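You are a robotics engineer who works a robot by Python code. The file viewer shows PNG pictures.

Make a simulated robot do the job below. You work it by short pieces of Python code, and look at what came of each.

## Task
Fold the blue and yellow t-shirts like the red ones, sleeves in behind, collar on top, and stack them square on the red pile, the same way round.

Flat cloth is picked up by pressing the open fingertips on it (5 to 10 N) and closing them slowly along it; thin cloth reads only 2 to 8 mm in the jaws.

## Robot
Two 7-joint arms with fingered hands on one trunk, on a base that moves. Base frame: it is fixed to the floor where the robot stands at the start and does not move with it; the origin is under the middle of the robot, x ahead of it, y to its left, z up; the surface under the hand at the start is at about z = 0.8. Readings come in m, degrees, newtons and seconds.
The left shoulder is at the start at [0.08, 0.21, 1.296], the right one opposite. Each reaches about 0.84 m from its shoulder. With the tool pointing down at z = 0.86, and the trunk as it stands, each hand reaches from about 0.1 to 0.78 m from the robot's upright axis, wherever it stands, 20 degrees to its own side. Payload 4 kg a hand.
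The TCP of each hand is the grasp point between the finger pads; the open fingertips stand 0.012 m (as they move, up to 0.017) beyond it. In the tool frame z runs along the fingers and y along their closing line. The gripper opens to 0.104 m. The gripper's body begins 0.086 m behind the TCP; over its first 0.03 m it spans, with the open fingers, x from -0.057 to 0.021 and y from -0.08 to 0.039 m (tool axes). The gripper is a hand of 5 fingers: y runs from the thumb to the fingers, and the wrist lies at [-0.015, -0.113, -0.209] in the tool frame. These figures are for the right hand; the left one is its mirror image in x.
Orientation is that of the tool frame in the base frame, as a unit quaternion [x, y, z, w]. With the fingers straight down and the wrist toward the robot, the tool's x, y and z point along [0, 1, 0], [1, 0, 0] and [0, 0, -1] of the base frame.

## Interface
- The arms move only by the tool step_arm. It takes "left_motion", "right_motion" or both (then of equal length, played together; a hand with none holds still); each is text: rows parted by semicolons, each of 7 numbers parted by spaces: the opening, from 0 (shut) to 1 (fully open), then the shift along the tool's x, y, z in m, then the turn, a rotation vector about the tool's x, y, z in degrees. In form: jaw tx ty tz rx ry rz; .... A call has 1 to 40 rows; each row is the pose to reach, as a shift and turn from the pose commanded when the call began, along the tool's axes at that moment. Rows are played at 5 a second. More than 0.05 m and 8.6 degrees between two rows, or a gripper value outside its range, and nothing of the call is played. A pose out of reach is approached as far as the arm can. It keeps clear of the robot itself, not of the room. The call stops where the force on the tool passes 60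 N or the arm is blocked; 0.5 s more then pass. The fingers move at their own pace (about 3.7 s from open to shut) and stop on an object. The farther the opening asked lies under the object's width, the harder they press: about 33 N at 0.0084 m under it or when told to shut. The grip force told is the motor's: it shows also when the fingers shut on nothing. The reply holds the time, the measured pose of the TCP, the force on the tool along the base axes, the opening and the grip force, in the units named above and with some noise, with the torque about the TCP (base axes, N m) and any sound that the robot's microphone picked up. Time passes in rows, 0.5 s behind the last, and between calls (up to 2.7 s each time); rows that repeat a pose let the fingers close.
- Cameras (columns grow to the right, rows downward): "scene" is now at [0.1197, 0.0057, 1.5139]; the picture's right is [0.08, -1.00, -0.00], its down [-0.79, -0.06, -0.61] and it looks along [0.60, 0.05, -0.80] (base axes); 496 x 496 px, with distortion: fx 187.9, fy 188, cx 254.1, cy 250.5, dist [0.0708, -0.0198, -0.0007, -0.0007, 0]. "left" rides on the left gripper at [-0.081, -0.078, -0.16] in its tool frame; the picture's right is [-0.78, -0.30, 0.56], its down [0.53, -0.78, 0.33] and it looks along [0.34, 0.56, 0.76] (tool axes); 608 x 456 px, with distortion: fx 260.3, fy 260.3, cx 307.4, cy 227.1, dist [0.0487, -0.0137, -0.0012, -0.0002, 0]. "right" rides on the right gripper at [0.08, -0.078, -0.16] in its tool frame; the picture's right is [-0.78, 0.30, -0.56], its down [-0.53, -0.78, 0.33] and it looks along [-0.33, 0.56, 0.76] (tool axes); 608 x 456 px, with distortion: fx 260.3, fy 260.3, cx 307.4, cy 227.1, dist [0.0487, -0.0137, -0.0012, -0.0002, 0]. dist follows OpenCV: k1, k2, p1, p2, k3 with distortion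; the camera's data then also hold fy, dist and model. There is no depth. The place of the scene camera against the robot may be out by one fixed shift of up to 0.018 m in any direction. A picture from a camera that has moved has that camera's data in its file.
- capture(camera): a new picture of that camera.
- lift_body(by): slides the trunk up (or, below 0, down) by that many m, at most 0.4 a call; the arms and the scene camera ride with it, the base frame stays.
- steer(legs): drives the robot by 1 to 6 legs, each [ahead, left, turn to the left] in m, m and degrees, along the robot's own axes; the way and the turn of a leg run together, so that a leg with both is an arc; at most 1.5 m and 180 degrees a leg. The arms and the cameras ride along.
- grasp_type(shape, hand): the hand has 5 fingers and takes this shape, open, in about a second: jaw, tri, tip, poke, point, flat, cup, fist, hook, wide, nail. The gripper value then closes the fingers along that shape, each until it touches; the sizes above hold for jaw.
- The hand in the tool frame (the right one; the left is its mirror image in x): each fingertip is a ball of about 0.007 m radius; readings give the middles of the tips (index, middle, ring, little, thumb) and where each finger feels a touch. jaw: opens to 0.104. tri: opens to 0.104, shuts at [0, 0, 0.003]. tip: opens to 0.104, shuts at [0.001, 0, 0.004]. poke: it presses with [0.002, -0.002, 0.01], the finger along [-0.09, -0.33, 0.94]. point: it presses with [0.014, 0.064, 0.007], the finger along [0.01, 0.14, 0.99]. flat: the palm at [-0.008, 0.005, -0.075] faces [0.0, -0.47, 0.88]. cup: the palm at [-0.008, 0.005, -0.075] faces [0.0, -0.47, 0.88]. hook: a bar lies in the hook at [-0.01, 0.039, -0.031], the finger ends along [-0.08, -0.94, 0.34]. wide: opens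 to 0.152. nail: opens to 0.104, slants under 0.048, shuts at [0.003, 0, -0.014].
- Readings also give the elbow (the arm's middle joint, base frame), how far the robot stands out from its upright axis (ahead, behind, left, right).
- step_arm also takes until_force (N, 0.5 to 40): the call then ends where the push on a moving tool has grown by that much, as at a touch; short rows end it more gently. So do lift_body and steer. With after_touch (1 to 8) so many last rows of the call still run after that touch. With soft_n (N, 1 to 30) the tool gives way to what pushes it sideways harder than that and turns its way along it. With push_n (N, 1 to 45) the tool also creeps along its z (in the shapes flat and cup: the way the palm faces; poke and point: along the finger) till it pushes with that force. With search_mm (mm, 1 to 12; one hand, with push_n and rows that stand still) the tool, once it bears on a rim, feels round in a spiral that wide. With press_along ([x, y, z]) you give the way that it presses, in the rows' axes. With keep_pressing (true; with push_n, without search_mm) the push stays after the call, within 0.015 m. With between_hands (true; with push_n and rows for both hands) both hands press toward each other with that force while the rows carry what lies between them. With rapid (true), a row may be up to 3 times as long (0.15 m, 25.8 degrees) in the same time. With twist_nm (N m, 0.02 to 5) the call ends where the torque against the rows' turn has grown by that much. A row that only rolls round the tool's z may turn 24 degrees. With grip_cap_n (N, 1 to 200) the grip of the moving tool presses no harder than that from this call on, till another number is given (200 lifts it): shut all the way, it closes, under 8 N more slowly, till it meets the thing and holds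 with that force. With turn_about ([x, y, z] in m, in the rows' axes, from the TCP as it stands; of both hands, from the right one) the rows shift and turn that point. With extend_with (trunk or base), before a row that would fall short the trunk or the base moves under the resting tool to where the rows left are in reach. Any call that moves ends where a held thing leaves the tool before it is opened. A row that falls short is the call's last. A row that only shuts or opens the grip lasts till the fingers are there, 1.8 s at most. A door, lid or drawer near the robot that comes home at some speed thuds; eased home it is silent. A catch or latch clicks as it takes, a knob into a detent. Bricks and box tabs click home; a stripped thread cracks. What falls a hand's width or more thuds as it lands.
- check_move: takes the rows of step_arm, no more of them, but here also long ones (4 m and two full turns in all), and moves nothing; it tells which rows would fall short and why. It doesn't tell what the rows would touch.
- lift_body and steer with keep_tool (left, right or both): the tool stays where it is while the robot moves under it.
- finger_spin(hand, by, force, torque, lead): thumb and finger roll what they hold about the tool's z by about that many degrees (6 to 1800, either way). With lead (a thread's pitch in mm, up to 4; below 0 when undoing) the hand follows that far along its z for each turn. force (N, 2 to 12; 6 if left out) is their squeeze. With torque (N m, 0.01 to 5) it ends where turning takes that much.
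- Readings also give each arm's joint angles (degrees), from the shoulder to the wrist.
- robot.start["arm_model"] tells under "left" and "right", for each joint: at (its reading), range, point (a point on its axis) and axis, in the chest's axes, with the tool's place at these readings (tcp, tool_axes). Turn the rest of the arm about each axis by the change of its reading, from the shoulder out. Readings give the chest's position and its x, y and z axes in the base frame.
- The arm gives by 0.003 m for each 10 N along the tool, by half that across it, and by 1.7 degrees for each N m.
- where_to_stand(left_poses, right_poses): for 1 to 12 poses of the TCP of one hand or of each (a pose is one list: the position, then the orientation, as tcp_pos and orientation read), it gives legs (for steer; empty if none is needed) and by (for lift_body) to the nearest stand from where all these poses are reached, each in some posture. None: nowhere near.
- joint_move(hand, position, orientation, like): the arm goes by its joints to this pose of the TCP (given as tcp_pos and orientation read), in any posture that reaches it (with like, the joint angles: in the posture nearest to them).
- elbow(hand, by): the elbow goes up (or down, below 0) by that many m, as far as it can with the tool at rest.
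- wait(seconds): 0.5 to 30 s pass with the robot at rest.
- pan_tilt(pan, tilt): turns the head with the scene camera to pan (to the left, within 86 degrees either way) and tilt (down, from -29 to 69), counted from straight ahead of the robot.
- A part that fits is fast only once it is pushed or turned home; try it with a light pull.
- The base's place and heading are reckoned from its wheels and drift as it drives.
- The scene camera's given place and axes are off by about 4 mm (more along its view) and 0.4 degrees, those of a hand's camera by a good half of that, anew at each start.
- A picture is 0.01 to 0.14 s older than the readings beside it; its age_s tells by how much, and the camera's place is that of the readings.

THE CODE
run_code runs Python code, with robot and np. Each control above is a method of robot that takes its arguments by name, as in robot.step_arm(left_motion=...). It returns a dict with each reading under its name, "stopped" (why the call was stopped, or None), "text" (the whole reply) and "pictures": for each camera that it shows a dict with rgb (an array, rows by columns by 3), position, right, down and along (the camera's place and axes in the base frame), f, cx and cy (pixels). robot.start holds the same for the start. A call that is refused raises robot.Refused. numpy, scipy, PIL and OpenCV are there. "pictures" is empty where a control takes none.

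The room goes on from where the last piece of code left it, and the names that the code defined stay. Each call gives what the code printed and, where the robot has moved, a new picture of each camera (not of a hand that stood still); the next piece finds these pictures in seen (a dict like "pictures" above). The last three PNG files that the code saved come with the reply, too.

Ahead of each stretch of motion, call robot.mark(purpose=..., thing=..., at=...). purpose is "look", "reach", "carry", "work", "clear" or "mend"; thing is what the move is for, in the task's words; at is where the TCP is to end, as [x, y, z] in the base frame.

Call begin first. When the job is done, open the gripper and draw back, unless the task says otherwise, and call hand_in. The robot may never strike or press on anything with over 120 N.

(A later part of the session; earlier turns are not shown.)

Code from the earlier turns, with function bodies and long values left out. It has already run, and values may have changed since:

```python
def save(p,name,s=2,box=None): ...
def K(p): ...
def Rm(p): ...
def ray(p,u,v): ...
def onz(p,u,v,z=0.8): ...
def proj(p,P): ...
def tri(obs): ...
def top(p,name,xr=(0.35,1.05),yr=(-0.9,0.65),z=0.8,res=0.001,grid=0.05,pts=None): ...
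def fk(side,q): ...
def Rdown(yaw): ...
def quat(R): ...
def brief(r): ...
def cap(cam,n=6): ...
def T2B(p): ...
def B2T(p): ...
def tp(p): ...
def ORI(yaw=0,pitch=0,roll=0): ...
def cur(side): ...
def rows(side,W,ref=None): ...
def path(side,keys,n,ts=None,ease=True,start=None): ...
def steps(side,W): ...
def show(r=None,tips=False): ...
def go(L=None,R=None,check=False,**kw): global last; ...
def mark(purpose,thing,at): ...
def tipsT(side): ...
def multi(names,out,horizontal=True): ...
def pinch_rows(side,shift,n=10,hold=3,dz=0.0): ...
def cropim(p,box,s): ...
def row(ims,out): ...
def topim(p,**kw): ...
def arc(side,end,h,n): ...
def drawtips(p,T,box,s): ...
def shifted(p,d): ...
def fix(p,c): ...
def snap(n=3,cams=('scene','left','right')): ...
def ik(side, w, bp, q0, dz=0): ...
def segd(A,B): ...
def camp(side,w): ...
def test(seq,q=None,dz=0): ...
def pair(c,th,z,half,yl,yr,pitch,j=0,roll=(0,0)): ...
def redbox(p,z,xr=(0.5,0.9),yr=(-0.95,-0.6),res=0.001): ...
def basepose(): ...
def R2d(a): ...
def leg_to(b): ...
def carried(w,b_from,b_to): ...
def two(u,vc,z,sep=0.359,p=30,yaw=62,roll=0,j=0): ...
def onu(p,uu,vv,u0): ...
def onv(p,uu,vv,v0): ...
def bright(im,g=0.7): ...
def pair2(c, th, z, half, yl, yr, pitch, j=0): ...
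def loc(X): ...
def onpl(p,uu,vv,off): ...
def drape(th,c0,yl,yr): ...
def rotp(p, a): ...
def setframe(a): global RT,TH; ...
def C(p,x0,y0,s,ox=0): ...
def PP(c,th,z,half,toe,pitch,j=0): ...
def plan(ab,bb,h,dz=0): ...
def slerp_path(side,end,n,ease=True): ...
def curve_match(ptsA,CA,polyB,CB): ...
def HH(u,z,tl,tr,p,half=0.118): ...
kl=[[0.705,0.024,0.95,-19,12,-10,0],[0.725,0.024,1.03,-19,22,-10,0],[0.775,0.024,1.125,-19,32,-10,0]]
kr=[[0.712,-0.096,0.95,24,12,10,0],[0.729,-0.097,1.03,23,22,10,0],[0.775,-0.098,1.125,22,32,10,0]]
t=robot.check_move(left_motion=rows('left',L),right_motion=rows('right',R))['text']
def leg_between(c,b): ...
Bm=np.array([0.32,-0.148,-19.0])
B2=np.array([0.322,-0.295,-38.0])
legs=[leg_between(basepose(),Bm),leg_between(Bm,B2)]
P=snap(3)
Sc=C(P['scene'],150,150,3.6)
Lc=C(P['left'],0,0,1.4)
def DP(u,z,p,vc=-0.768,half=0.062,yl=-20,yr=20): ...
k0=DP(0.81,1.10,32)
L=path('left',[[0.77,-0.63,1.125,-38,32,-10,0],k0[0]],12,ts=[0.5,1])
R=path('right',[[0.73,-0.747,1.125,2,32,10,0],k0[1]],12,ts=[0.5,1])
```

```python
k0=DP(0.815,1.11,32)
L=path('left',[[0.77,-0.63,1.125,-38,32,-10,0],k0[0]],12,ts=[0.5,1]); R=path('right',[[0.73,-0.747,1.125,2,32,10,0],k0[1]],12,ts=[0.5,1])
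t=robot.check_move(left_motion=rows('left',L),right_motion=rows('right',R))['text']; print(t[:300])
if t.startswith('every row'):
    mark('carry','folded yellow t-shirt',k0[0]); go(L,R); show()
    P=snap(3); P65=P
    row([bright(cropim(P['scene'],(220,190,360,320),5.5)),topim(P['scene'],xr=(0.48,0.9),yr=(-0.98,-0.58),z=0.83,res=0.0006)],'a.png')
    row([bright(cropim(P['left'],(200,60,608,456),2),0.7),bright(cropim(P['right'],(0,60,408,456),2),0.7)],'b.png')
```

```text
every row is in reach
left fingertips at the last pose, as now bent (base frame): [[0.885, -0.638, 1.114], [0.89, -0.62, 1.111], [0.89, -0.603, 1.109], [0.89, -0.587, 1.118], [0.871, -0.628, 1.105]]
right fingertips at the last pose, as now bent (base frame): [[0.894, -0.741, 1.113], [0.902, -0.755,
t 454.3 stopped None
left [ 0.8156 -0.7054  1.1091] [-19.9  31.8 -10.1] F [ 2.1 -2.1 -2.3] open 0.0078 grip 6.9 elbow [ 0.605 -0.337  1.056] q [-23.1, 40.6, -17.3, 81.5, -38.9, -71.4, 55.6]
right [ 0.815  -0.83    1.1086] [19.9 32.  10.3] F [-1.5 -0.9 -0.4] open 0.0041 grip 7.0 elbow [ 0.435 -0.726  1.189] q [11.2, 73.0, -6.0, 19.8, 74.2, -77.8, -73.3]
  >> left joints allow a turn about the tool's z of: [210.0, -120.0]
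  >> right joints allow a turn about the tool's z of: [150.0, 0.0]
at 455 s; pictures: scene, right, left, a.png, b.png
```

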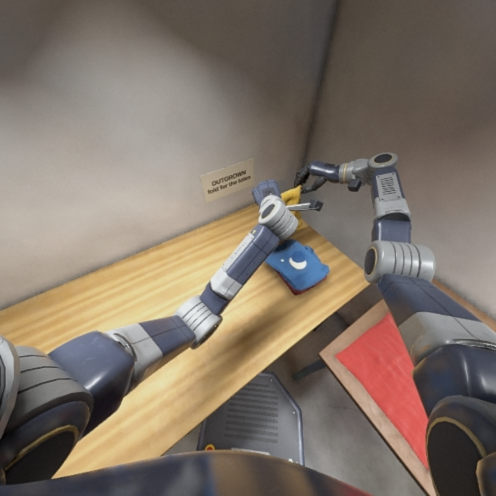

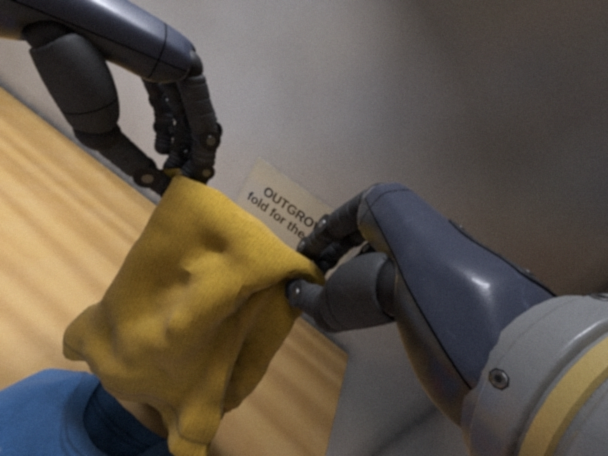

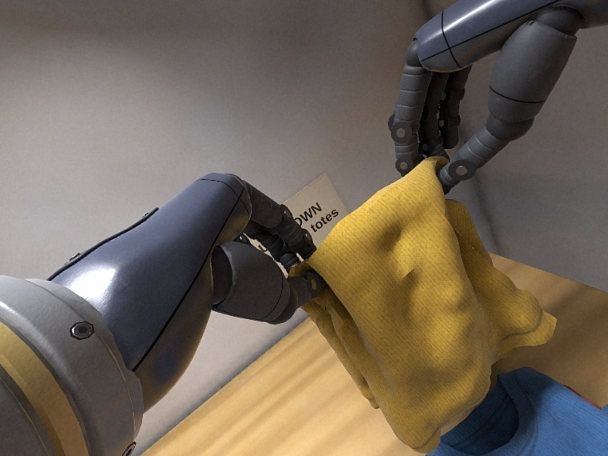

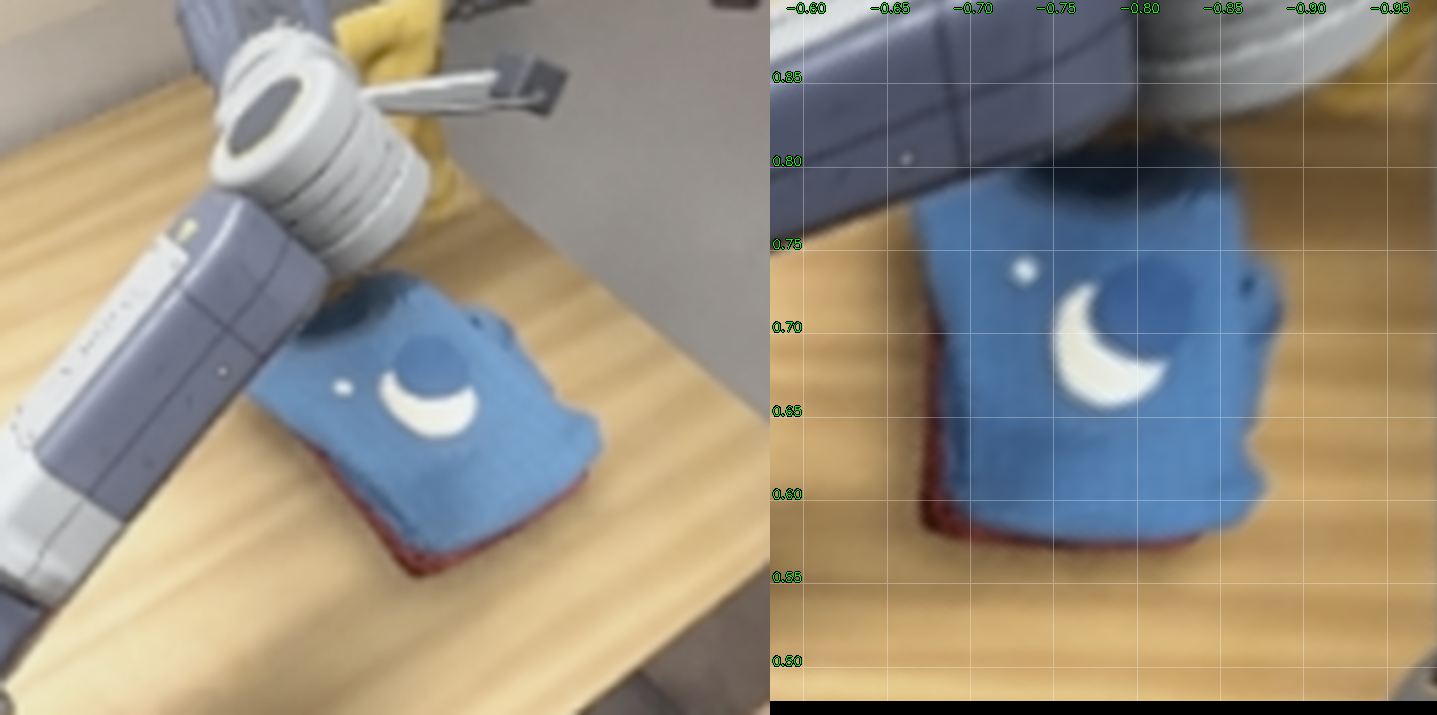

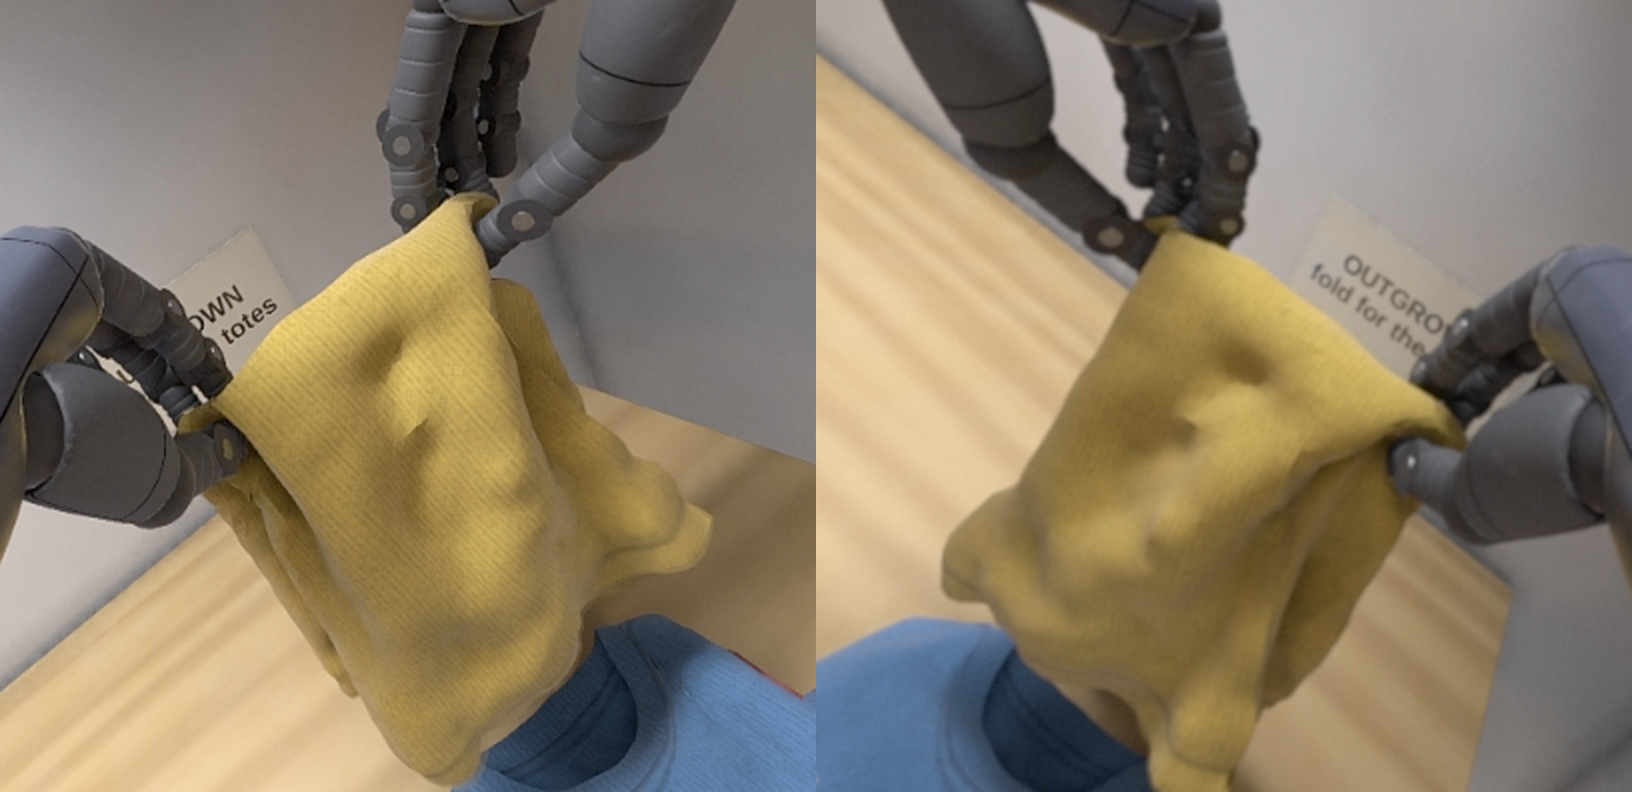

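```python
vc=-0.767
ks=[DP(0.810,1.052,34,vc,0.061,-20,17),DP(0.788,1.031,35,vc,0.061,-20,18),DP(0.728,1.003,38,vc,0.061,-20,20),DP(0.660,0.948,42,vc,0.061,-20,21),DP(0.597,0.893,45,vc,0.062,-20,22)]
ts=[0.2,0.31,0.52,0.77,1]
L=path('left',[k[0] for k in ks],20,ts=ts); R=path('right',[k[1] for k in ks],20,ts=ts)
t=robot.check_move(left_motion=rows('left',L),right_motion=rows('right',R))['text']; print(t[:500])
if t.startswith('every row'):
    mark('carry','folded yellow t-shirt',ks[-1][0]); go(L,R); show()
    P=snap(4); P66=P
    row([bright(cropim(P['scene'],(230,200,370,330),5.5)),topim(P['scene'],xr=(0.48,0.9),yr=(-0.98,-0.58),z=0.885,res=0.0006)],'a.png')
    row([bright(cropim(P['left'],(150,0,608,456),1.9),0.7),bright(cropim(P['right'],(0,0,458,456),1.9),0.7)],'b.png')
```

```text
every row is in reach
left fingertips at the last pose, as now bent (base frame): [[0.666, -0.657, 0.899], [0.672, -0.64, 0.897], [0.672, -0.623, 0.894], [0.671, -0.606, 0.902], [0.655, -0.648, 0.887]]
right fingertips at the last pose, as now bent (base frame): [[0.676, -0.761, 0.899], [0.684, -0.776, 0.897], [0.687, -0.794, 0.893], [0.69, -0.81, 0.901], [0.665, -0.772, 0.888]]
t 460.9 stopped None
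left [ 0.5979 -0.7049  0.8931] [-19.7  45.2 -10.3] F [ 1.6 -4.3 -4. ] open 0.0078 grip 7.6 elbow [ 0.524 -0.311  1.025] q [-51.4, 28.9, -31.5, 47.4, -69.1, -83.6, 113.5]
right [ 0.5972 -0.8287  0.8942] [22.1 44.9  9.7] F [-2.   3.2 -5. ] open 0.0041 grip 7.4 elbow [ 0.316 -0.69   1.062] q [32.5, 42.8, 0.9, 23.4, 77.9, -97.0, -108.4]
  >> left joints allow a turn about the tool's z of: [270.0, -50.0]
  >> right joints allow a turn about the tool's z of: [240.0, -10.0]
at 462 s; pictures: scene, right, left, a.png, b.png
```

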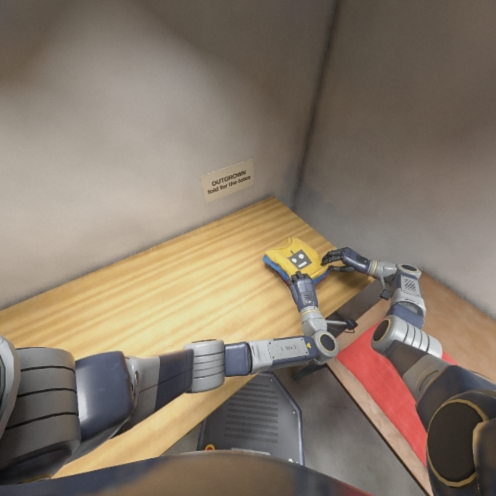

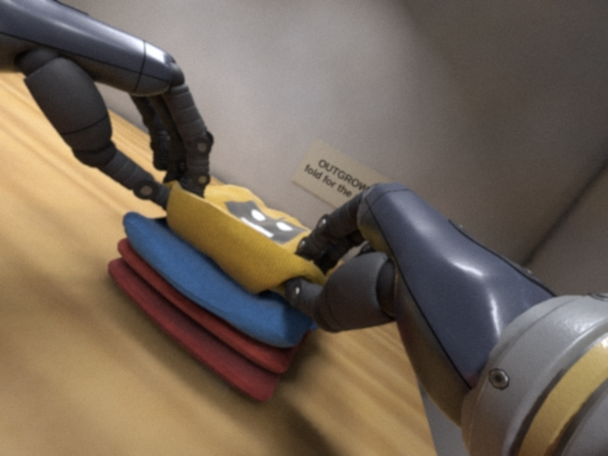

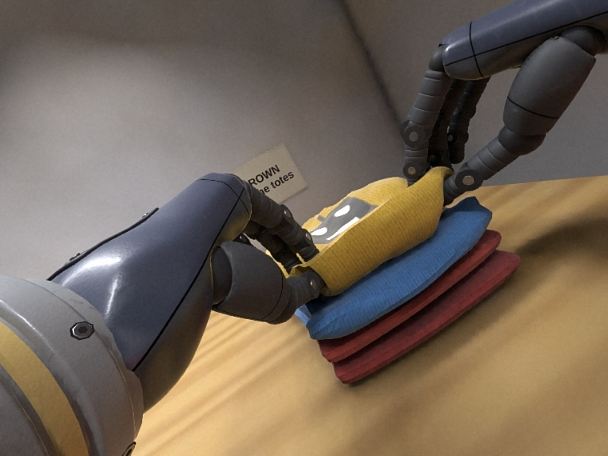

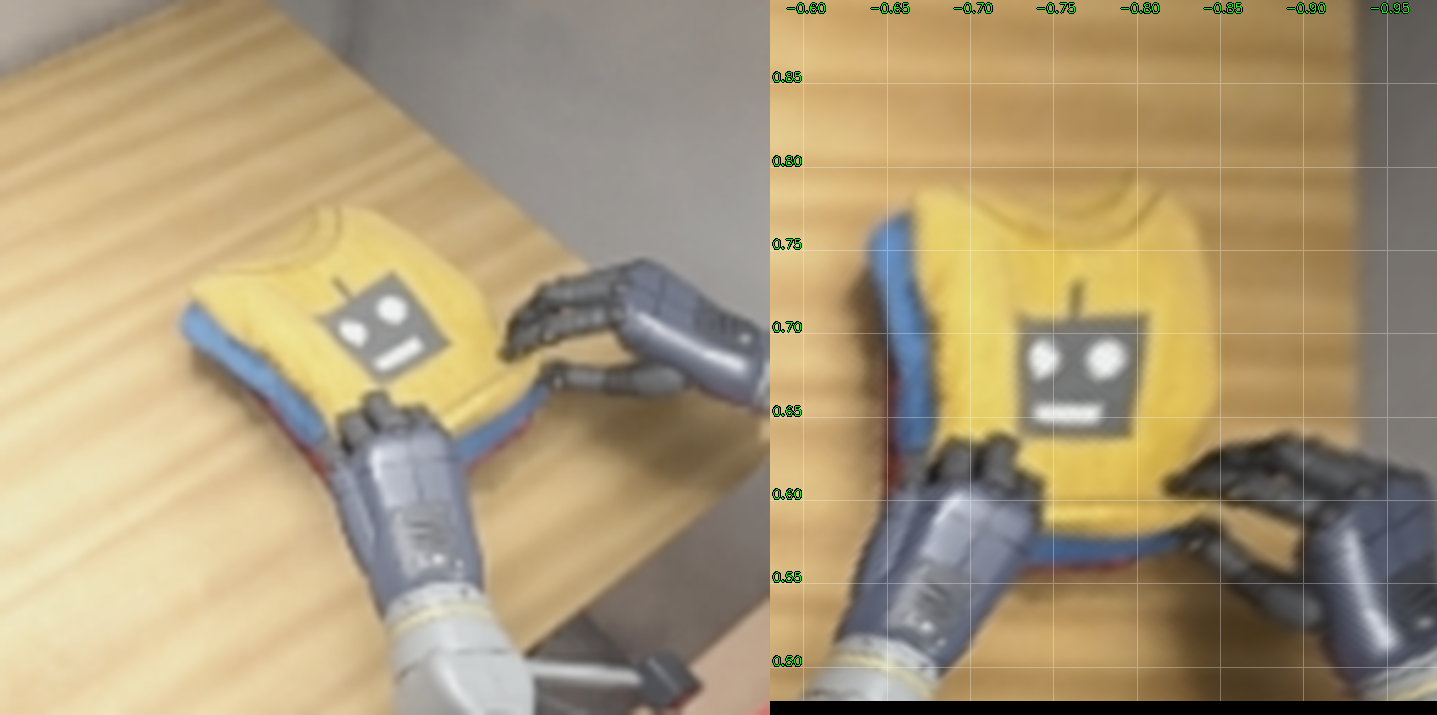

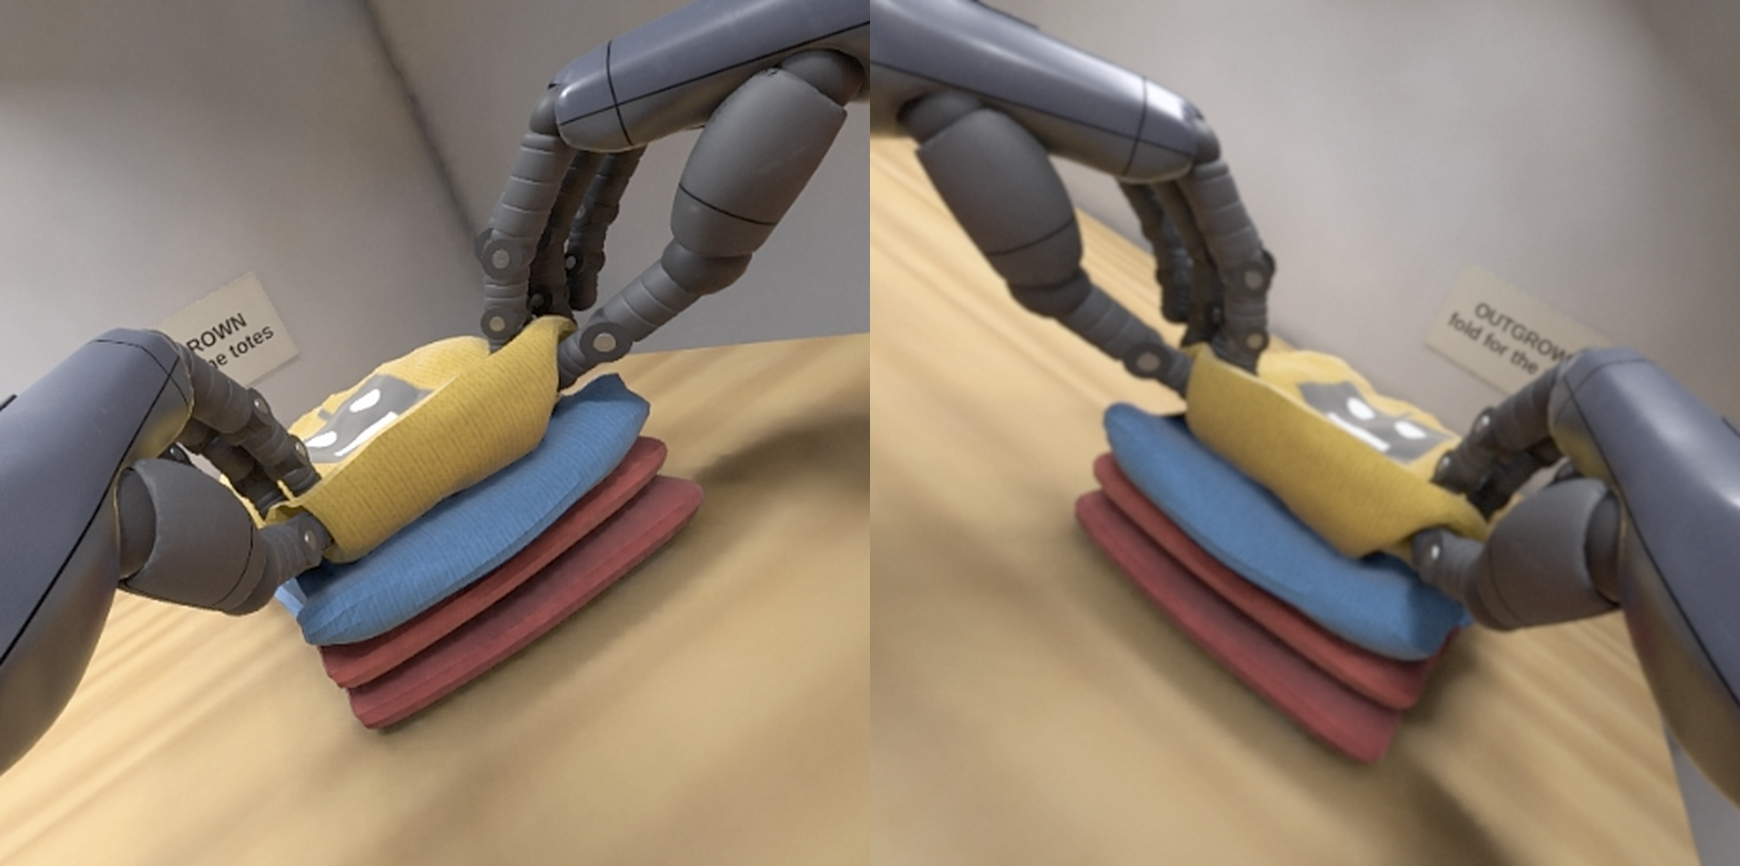

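```python
Lc=C(P['left'],150,0,1.9); Rc=C(P['right'],0,0,1.9,870); Sc=C(P['scene'],230,200,5.5)
for n,o in [('red low NL',[Lc(358,712),Rc(1080,505)]),('red low NR',[Lc(700,492),Rc(1385,750)]),('red top NL',[Lc(326,672),Rc(1097,462)]),('red top NR',[Lc(664,448),Rc(1415,700)]),
 ('blue NL',[Lc(303,628),Rc(1108,412)]),('blue NR',[Lc(648,405),Rc(1432,652)]),('eye R',[Lc(367,402),Rc(1408,429),Sc(392,309)]),('eye L',[Lc(322,440),Rc(1360,408),Sc(352,332)])]:
    X,e=tri(o); print(n,X.round(3),e)
```

```text
red low NL [ 0.593 -0.684  0.811] [array([2.9, 4.3]), array([ 3.4, -3.2])]
red low NR [ 0.586 -0.854  0.811] [array([-0.6, -0.4]), array([-0.4,  0.7])]
red top NL [ 0.593 -0.682  0.833] [array([2.9, 4.2]), array([ 3.2, -3.3])]
red top NR [ 0.592 -0.854  0.832] [array([0.6, 0.5]), array([ 0.4, -0.7])]
blue NL [ 0.585 -0.684  0.86 ] [array([2., 3.]), array([ 2.2, -2.4])]
blue NR [ 0.586 -0.849  0.856] [array([0.6, 0.5]), array([ 0.4, -0.8])]
eye R [ 0.679 -0.773  0.9  ] [array([-0.4,  1.7]), array([ 0.4, -0.5]), array([ 0.3, -0.2])]
eye L [ 0.682 -0.74   0.894] [array([-0.5,  2.4]), array([ 0.1, -0.7]), array([ 0.4, -0.4])]
at 462 s; pictures: none, as the robot has not moved
```

```python
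dl=[0.594,-0.706,0.890,-20,46,-10,0]; dr=[0.594,-0.830,0.890,22,46,10,0]
L=[np.array(dl)]; R=[np.array(dr)]
for j in (0.12,0.24,0.32): L.append(np.r_[dl[:2],dl[2]+0.012*j,dl[3:6],j]); R.append(np.r_[dr[:2],dr[2]+0.012*j,dr[3:6],j])
hl=[0.60,-0.60,1.0,-32,28,-5,0.5]; hr=[0.565,-0.80,1.01,10,28,5,0.5]
n=13
L+=list(path('left',[[0.555,-0.69,0.90,-22,45,-10,0.34],[0.555,-0.655,0.955,-27,38,-8,0.42],hl],n,ts=[0.33,0.66,1],start=L[-1]))
R+=list(path('right',[[0.555,-0.838,0.90,20,45,10,0.34],[0.545,-0.825,0.96,15,38,8,0.42],hr],n,ts=[0.33,0.66,1],start=R[-1]))
L=np.array(L);R=np.array(R); print(steps('left',L),steps('right',R))
t=robot.check_move(left_motion=rows('left',L),right_motion=rows('right',R))['text']; print(t[:700])
if t.startswith('every row'):
    mark('clear','folded yellow t-shirt',hl); go(L,R); show()
    P=snap(5); P67=P
    row([bright(cropim(P['scene'],(230,200,370,330),5.5)),topim(P['scene'],xr=(0.48,0.9),yr=(-0.98,-0.58),z=0.885,res=0.0006)],'a.png')
    row([bright(cropim(P['left'],(0,0,608,456),1.5),0.7),bright(cropim(P['right'],(0,0,608,456),1.5),0.7)],'b.png')
```

```text
(np.float64(0.022834863560416942), np.float64(2.8630155631180925)) (np.float64(0.02258944683036432), np.float64(3.375435847629729))
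every row is in reach
left fingertips at the last pose, as now bent (base frame): [[0.659, -0.554, 1.003], [0.666, -0.538, 1.002], [0.669, -0.521, 1.001], [0.673, -0.506, 1.012], [0.646, -0.542, 0.996]]
right fingertips at the last pose, as now bent (base frame): [[0.645, -0.736, 1.011], [0.648, -0.753, 1.011], [0.646, -0.772, 1.01], [0.647, -0.787, 1.02], [0.628, -0.745, 1.005]]
t 470.1 stopped None
left [ 0.5999 -0.6005  1.0002] [-32.5  28.1  -4.7] F [ 0.9 -3.1 -3.3] open 0.0507 grip 0.0 elbow [ 0.527 -0.208  0.997] q [-40.3, 8.9, -26.6, 104.7, -55.1, -82.6, 65.6]
right [ 0.5646 -0.8002  1.0108] [10.1 28.1  4.9] F [-3.5 -0.3 -2.9] open 0.0511 grip 0.0 elbow [ 0.28  -0.611  1.013] q [36.0, 23.7, -4.2, 87.7, 66.7, -93.7, -63.5]
  >> left joints allow a turn about the tool's z of: [300.0, -150.0]
  >> right joints allow a turn about the tool's z of: [140.0, -140.0]
at 470 s; pictures: scene, right, left, a.png, b.png
```

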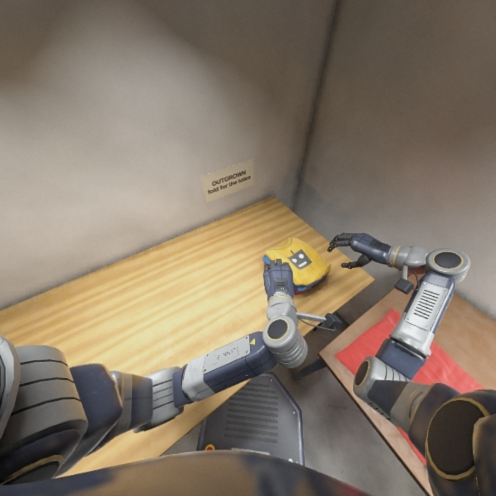

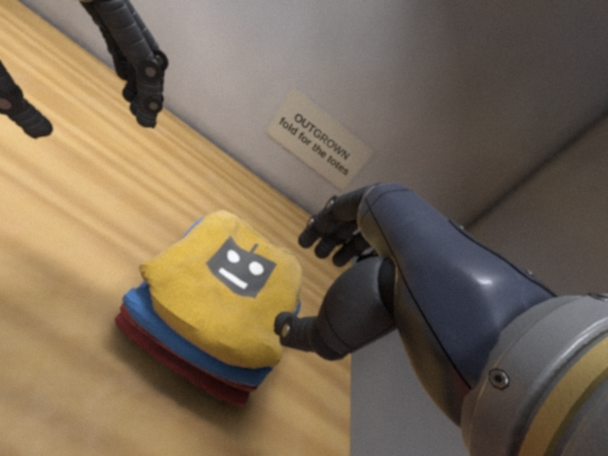

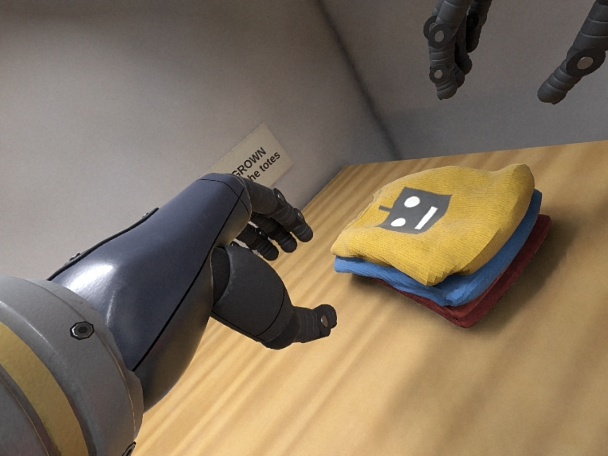

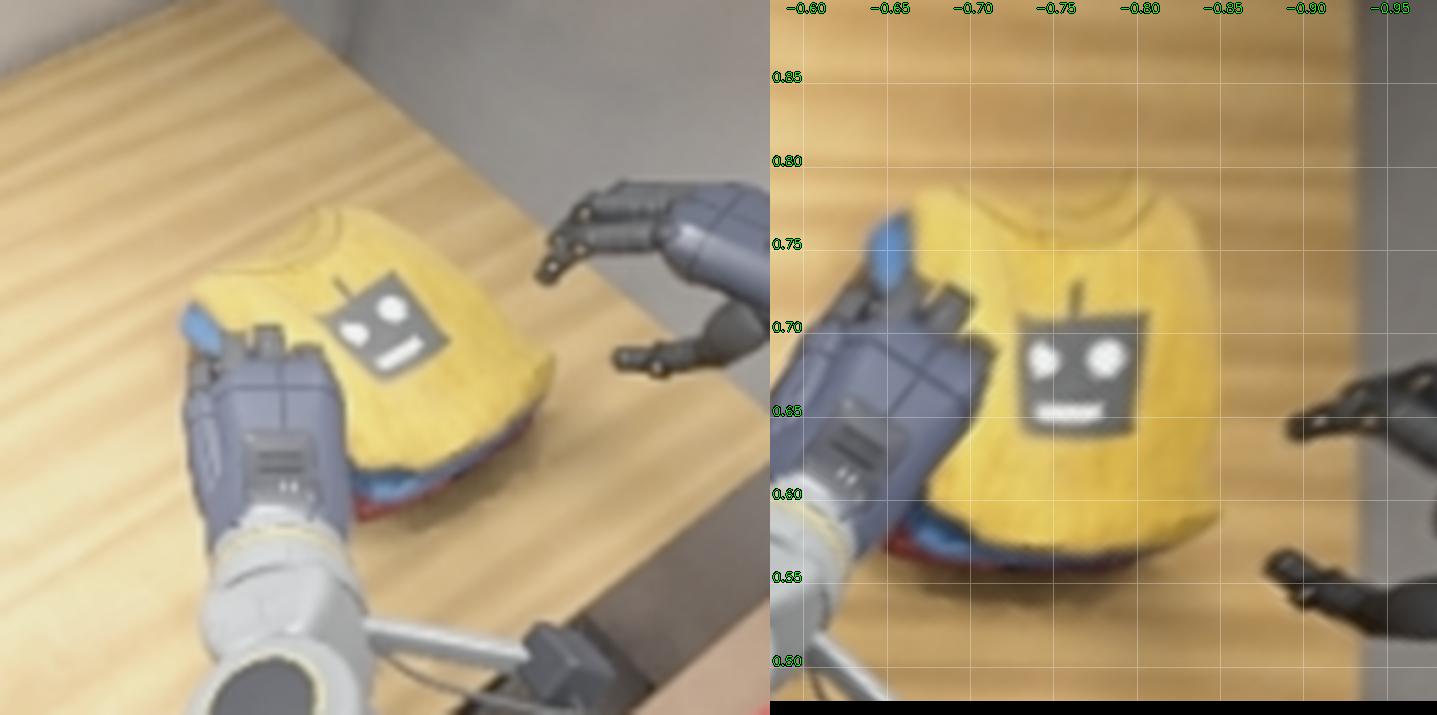

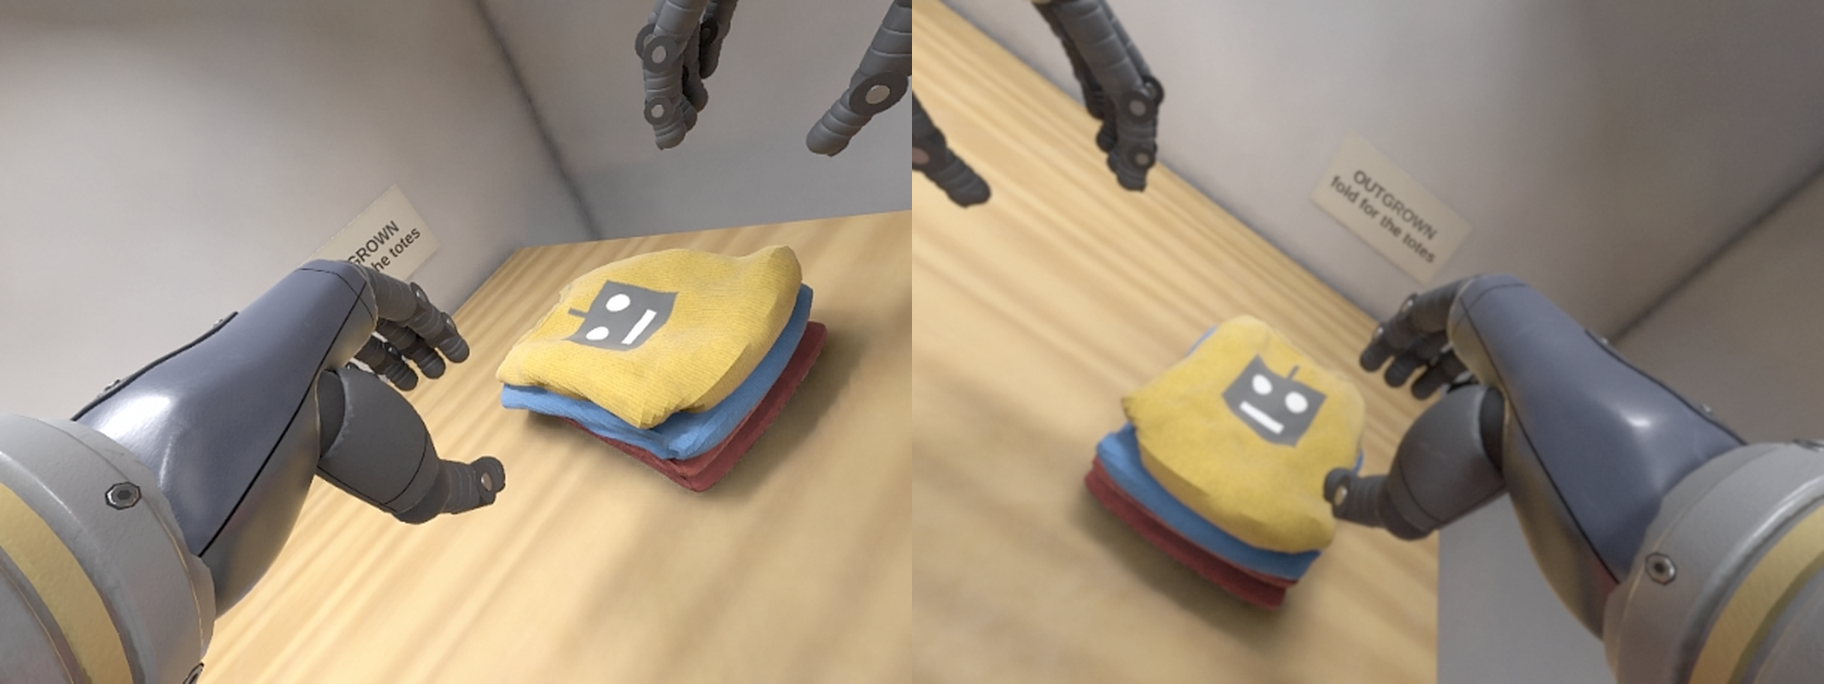

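```python
L=path('left',[[0.62,-0.50,1.05,-32,28,-5,1.0]],8)
R=path('right',[[0.51,-0.77,1.06,10,28,5,1.0]],8)
print(rows('left',L)); print(rows('right',R))
r=robot.check_move(left_motion=rows('left',L),right_motion=rows('right',R))
print(r['text'])
from PIL import Image
p=robot.capture(camera='scene')['pictures']['scene']
Image.fromarray(p['rgb']).resize((992,992),Image.LANCZOS).save('final_scene_pre.png')
```

```text
0.541 0.0074 -0.0008 -0.0056 0.00 -0.00 -0.03; 0.599 0.0179 -0.0018 -0.0137 0.01 -0.01 -0.08; 0.671 0.0308 -0.0032 -0.0236 0.02 -0.01 -0.14; 0.750 0.0451 -0.0046 -0.0345 0.03 -0.02 -0.21; 0.829 0.0594 -0.0061 -0.0455 0.04 -0.03 -0.28; 0.901 0.0723 -0.0074 -0.0554 0.05 -0.03 -0.34; 0.959 0.0828 -0.0085 -0.0634 0.06 -0.04 -0.39; 1.000 0.0902 -0.0092 -0.0691 0.06 -0.04 -0.42
0.541 0.0037 -0.0016 -0.0051 0.01 0.00 0.01; 0.599 0.0089 -0.0039 -0.0124 0.01 0.01 0.02; 0.671 0.0153 -0.0067 -0.0214 0.02 0.01 0.03; 0.750 0.0224 -0.0098 -0.0313 0.04 0.02 0.04; 0.829 0.0295 -0.0129 -0.0412 0.05 0.02 0.06; 0.901 0.0359 -0.0157 -0.0502 0.06 0.03 0.07; 0.959 0.0411 -0.0180 -0.0575 0.07 0.03 0.08; 1.000 0.0448 -0.0196 -0.0626 0.07 0.04 0.09
every row is in reach
left fingertips at the last pose, as now bent (base frame): [[0.687, -0.461, 1.063], [0.695, -0.446, 1.062], [0.702, -0.43, 1.064], [0.706, -0.414, 1.074], [0.637, -0.429, 1.033]]
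right fingertips at the last pose, as now bent (base frame): [[0.606, -0.707, 1.072], [0.611, -0.723, 1.071], [0.614, -0.74, 1.073], [0.616, -0.756, 1.083], [0.551, -0.728, 1.041]]
at 470 s; pictures: scene, final_scene_pre.png
```

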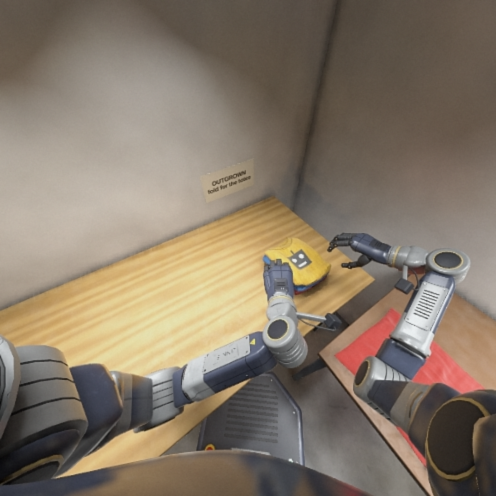

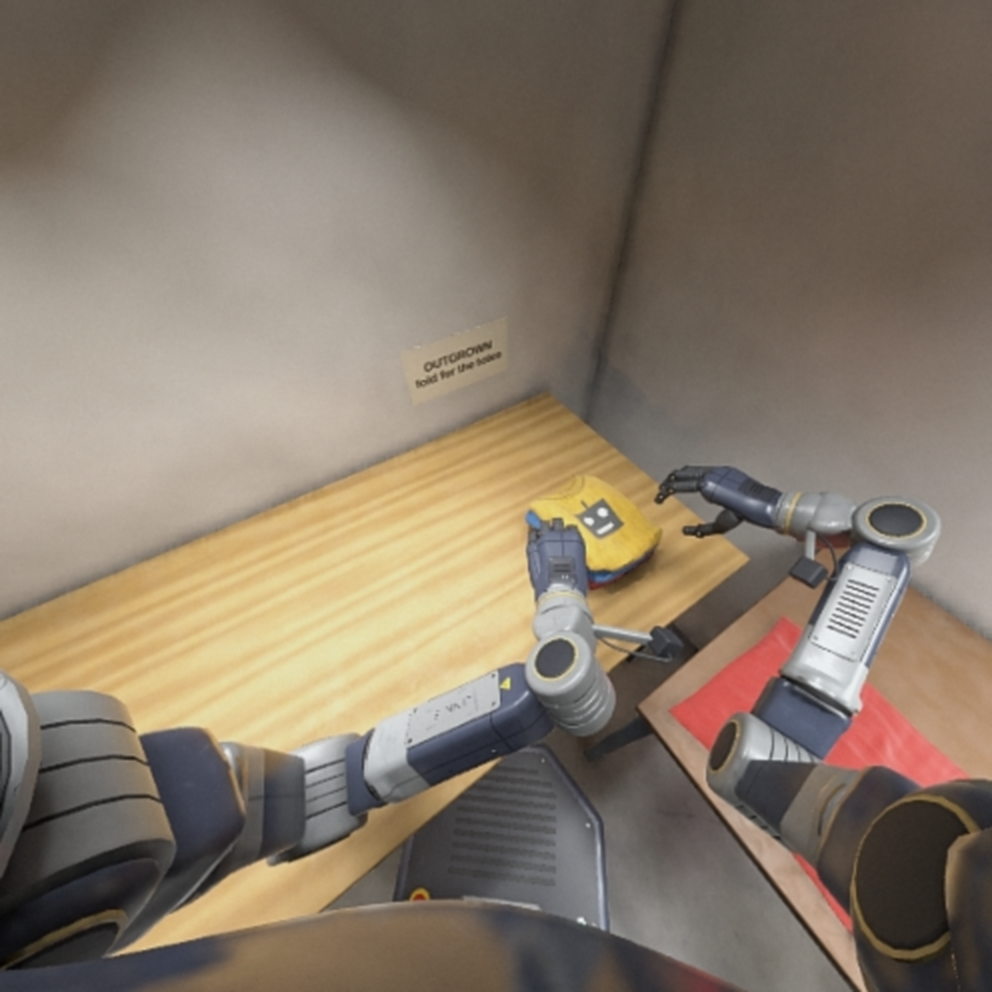

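```python
robot.mark(purpose='clear',thing='the stack of folded t-shirts',at=[0.60,-0.45,1.05])
r=go(L,R)
print(r['text'])
p=robot.capture(camera='scene')['pictures']['scene']
im=Image.fromarray(p['rgb']).crop((230,200,370,330)).resize((980,910),Image.LANCZOS); im.save('final_crop.png')
```

```text
t: 472.2
left_tcp_pos: [0.663, -0.4408, 1.0506]
left_orientation: [0.831, 0.5, 0.092, 0.227]
left_force: [2.2, -2.6, -4.0]
left_wrist_torque: [-0.18, -0.31, -0.07]
left_opening: 0.1014
left_finger_force: 0.1
left_shape: jaw
left_fingertips: [[-0.0062, 0.0583, 0.0023], [0.0113, 0.059, 0.0044], [0.0278, 0.0581, 0.0007], [0.0425, 0.0567, -0.0187], [0.0003, -0.0597, 0.0024]]
left_joint angles: [-38.2, -6.5, -25.4, 129.1, -58.3, -83.8, 53.7]
left_elbow: [0.518, -0.082, 1.0]
right_tcp_pos: [0.578, -0.7207, 1.0598]
right_orientation: [0.579, 0.777, 0.218, 0.114]
right_force: [-0.3, -0.4, -2.9]
right_wrist_torque: [0.29, -0.36, -0.16]
right_opening: 0.1021
right_finger_force: 0.1
right_shape: jaw
right_fingertips: [[0.0063, 0.0592, 0.0027], [-0.0104, 0.0581, 0.0039], [-0.028, 0.0599, 0.0016], [-0.0433, 0.0567, -0.0194], [-0.0002, -0.0587, 0.0017]]
right_joint angles: [40.9, 21.4, -1.0, 101.8, 70.4, -105.0, -55.4]
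right_elbow: [0.323, -0.574, 1.009]
left joints allow a turn about the tool's z of: [120.0, -40.0]
right joints allow a turn about the tool's z of: [110.0, -150.0]
trunk travel left (down, up): [-0.671, 0.169]
robot x, y, heading: [0.345, -0.2658, -33.0]
stands out: [0.51, 0.27, 0.32, 0.48]
chest position: [0.3467, -0.2684, 1.2958]
chest axes: [[0.8391, -0.5439, -0.0015], [0.5439, 0.8391, 0.0006], [0.0009, -0.0013, 1.0]]
head pan, tilt: [4.5, 52.5]
at 472 s; pictures: scene, right, left, final_crop.png
```

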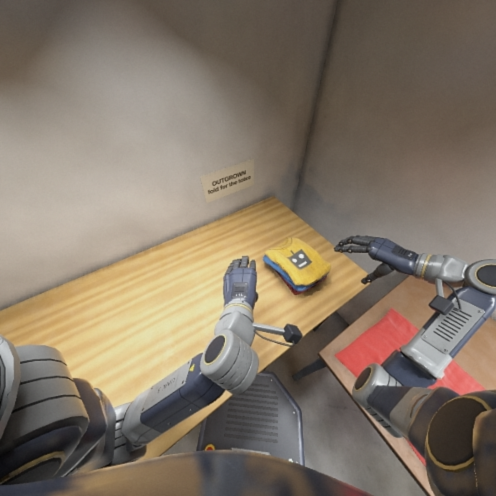

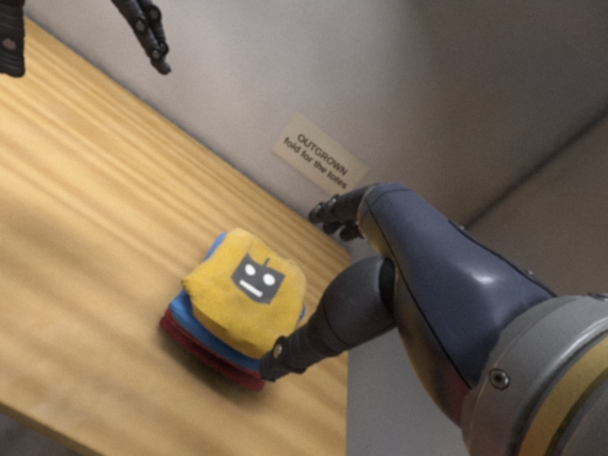

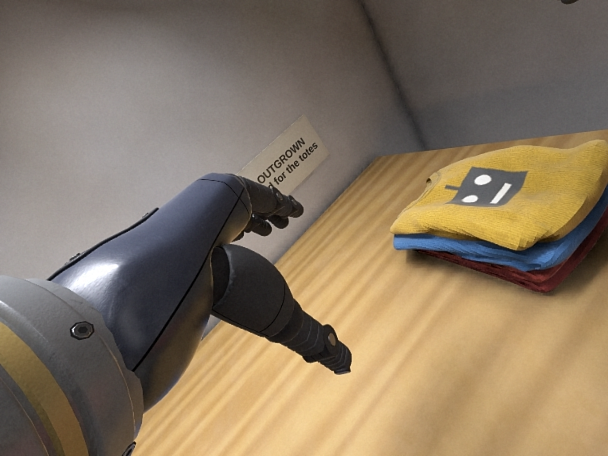

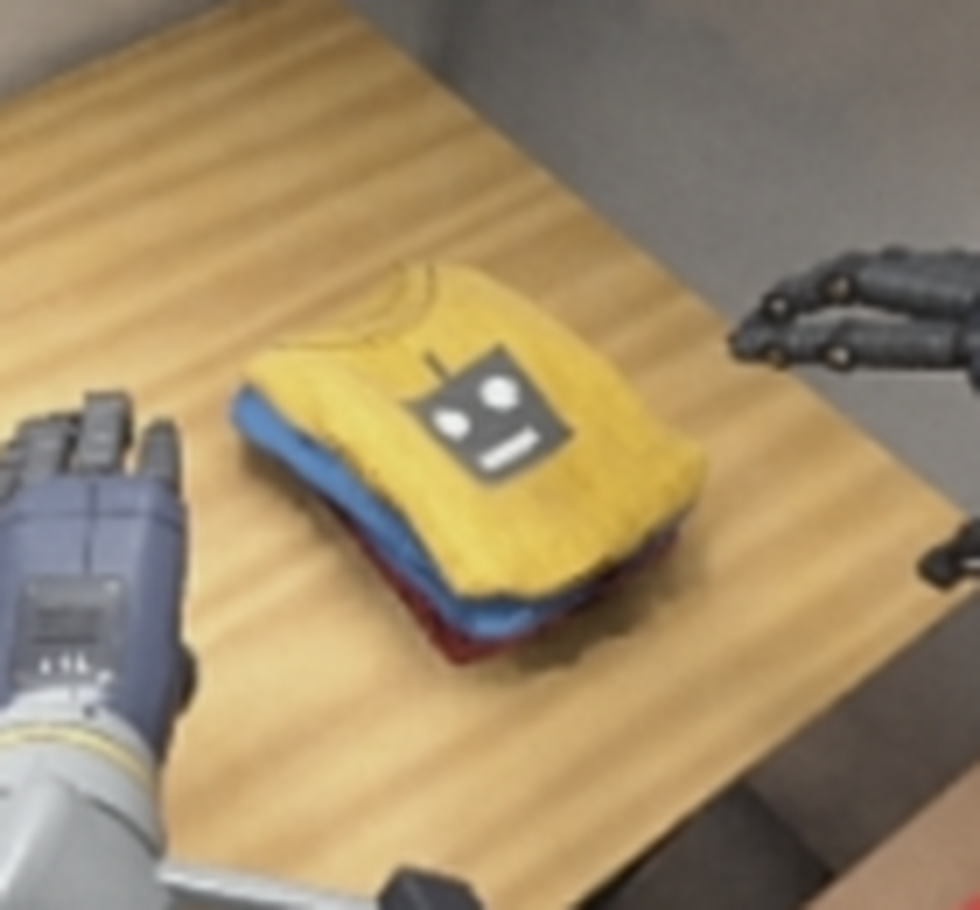

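Request:
hand_in()

```text
Handed in.
```

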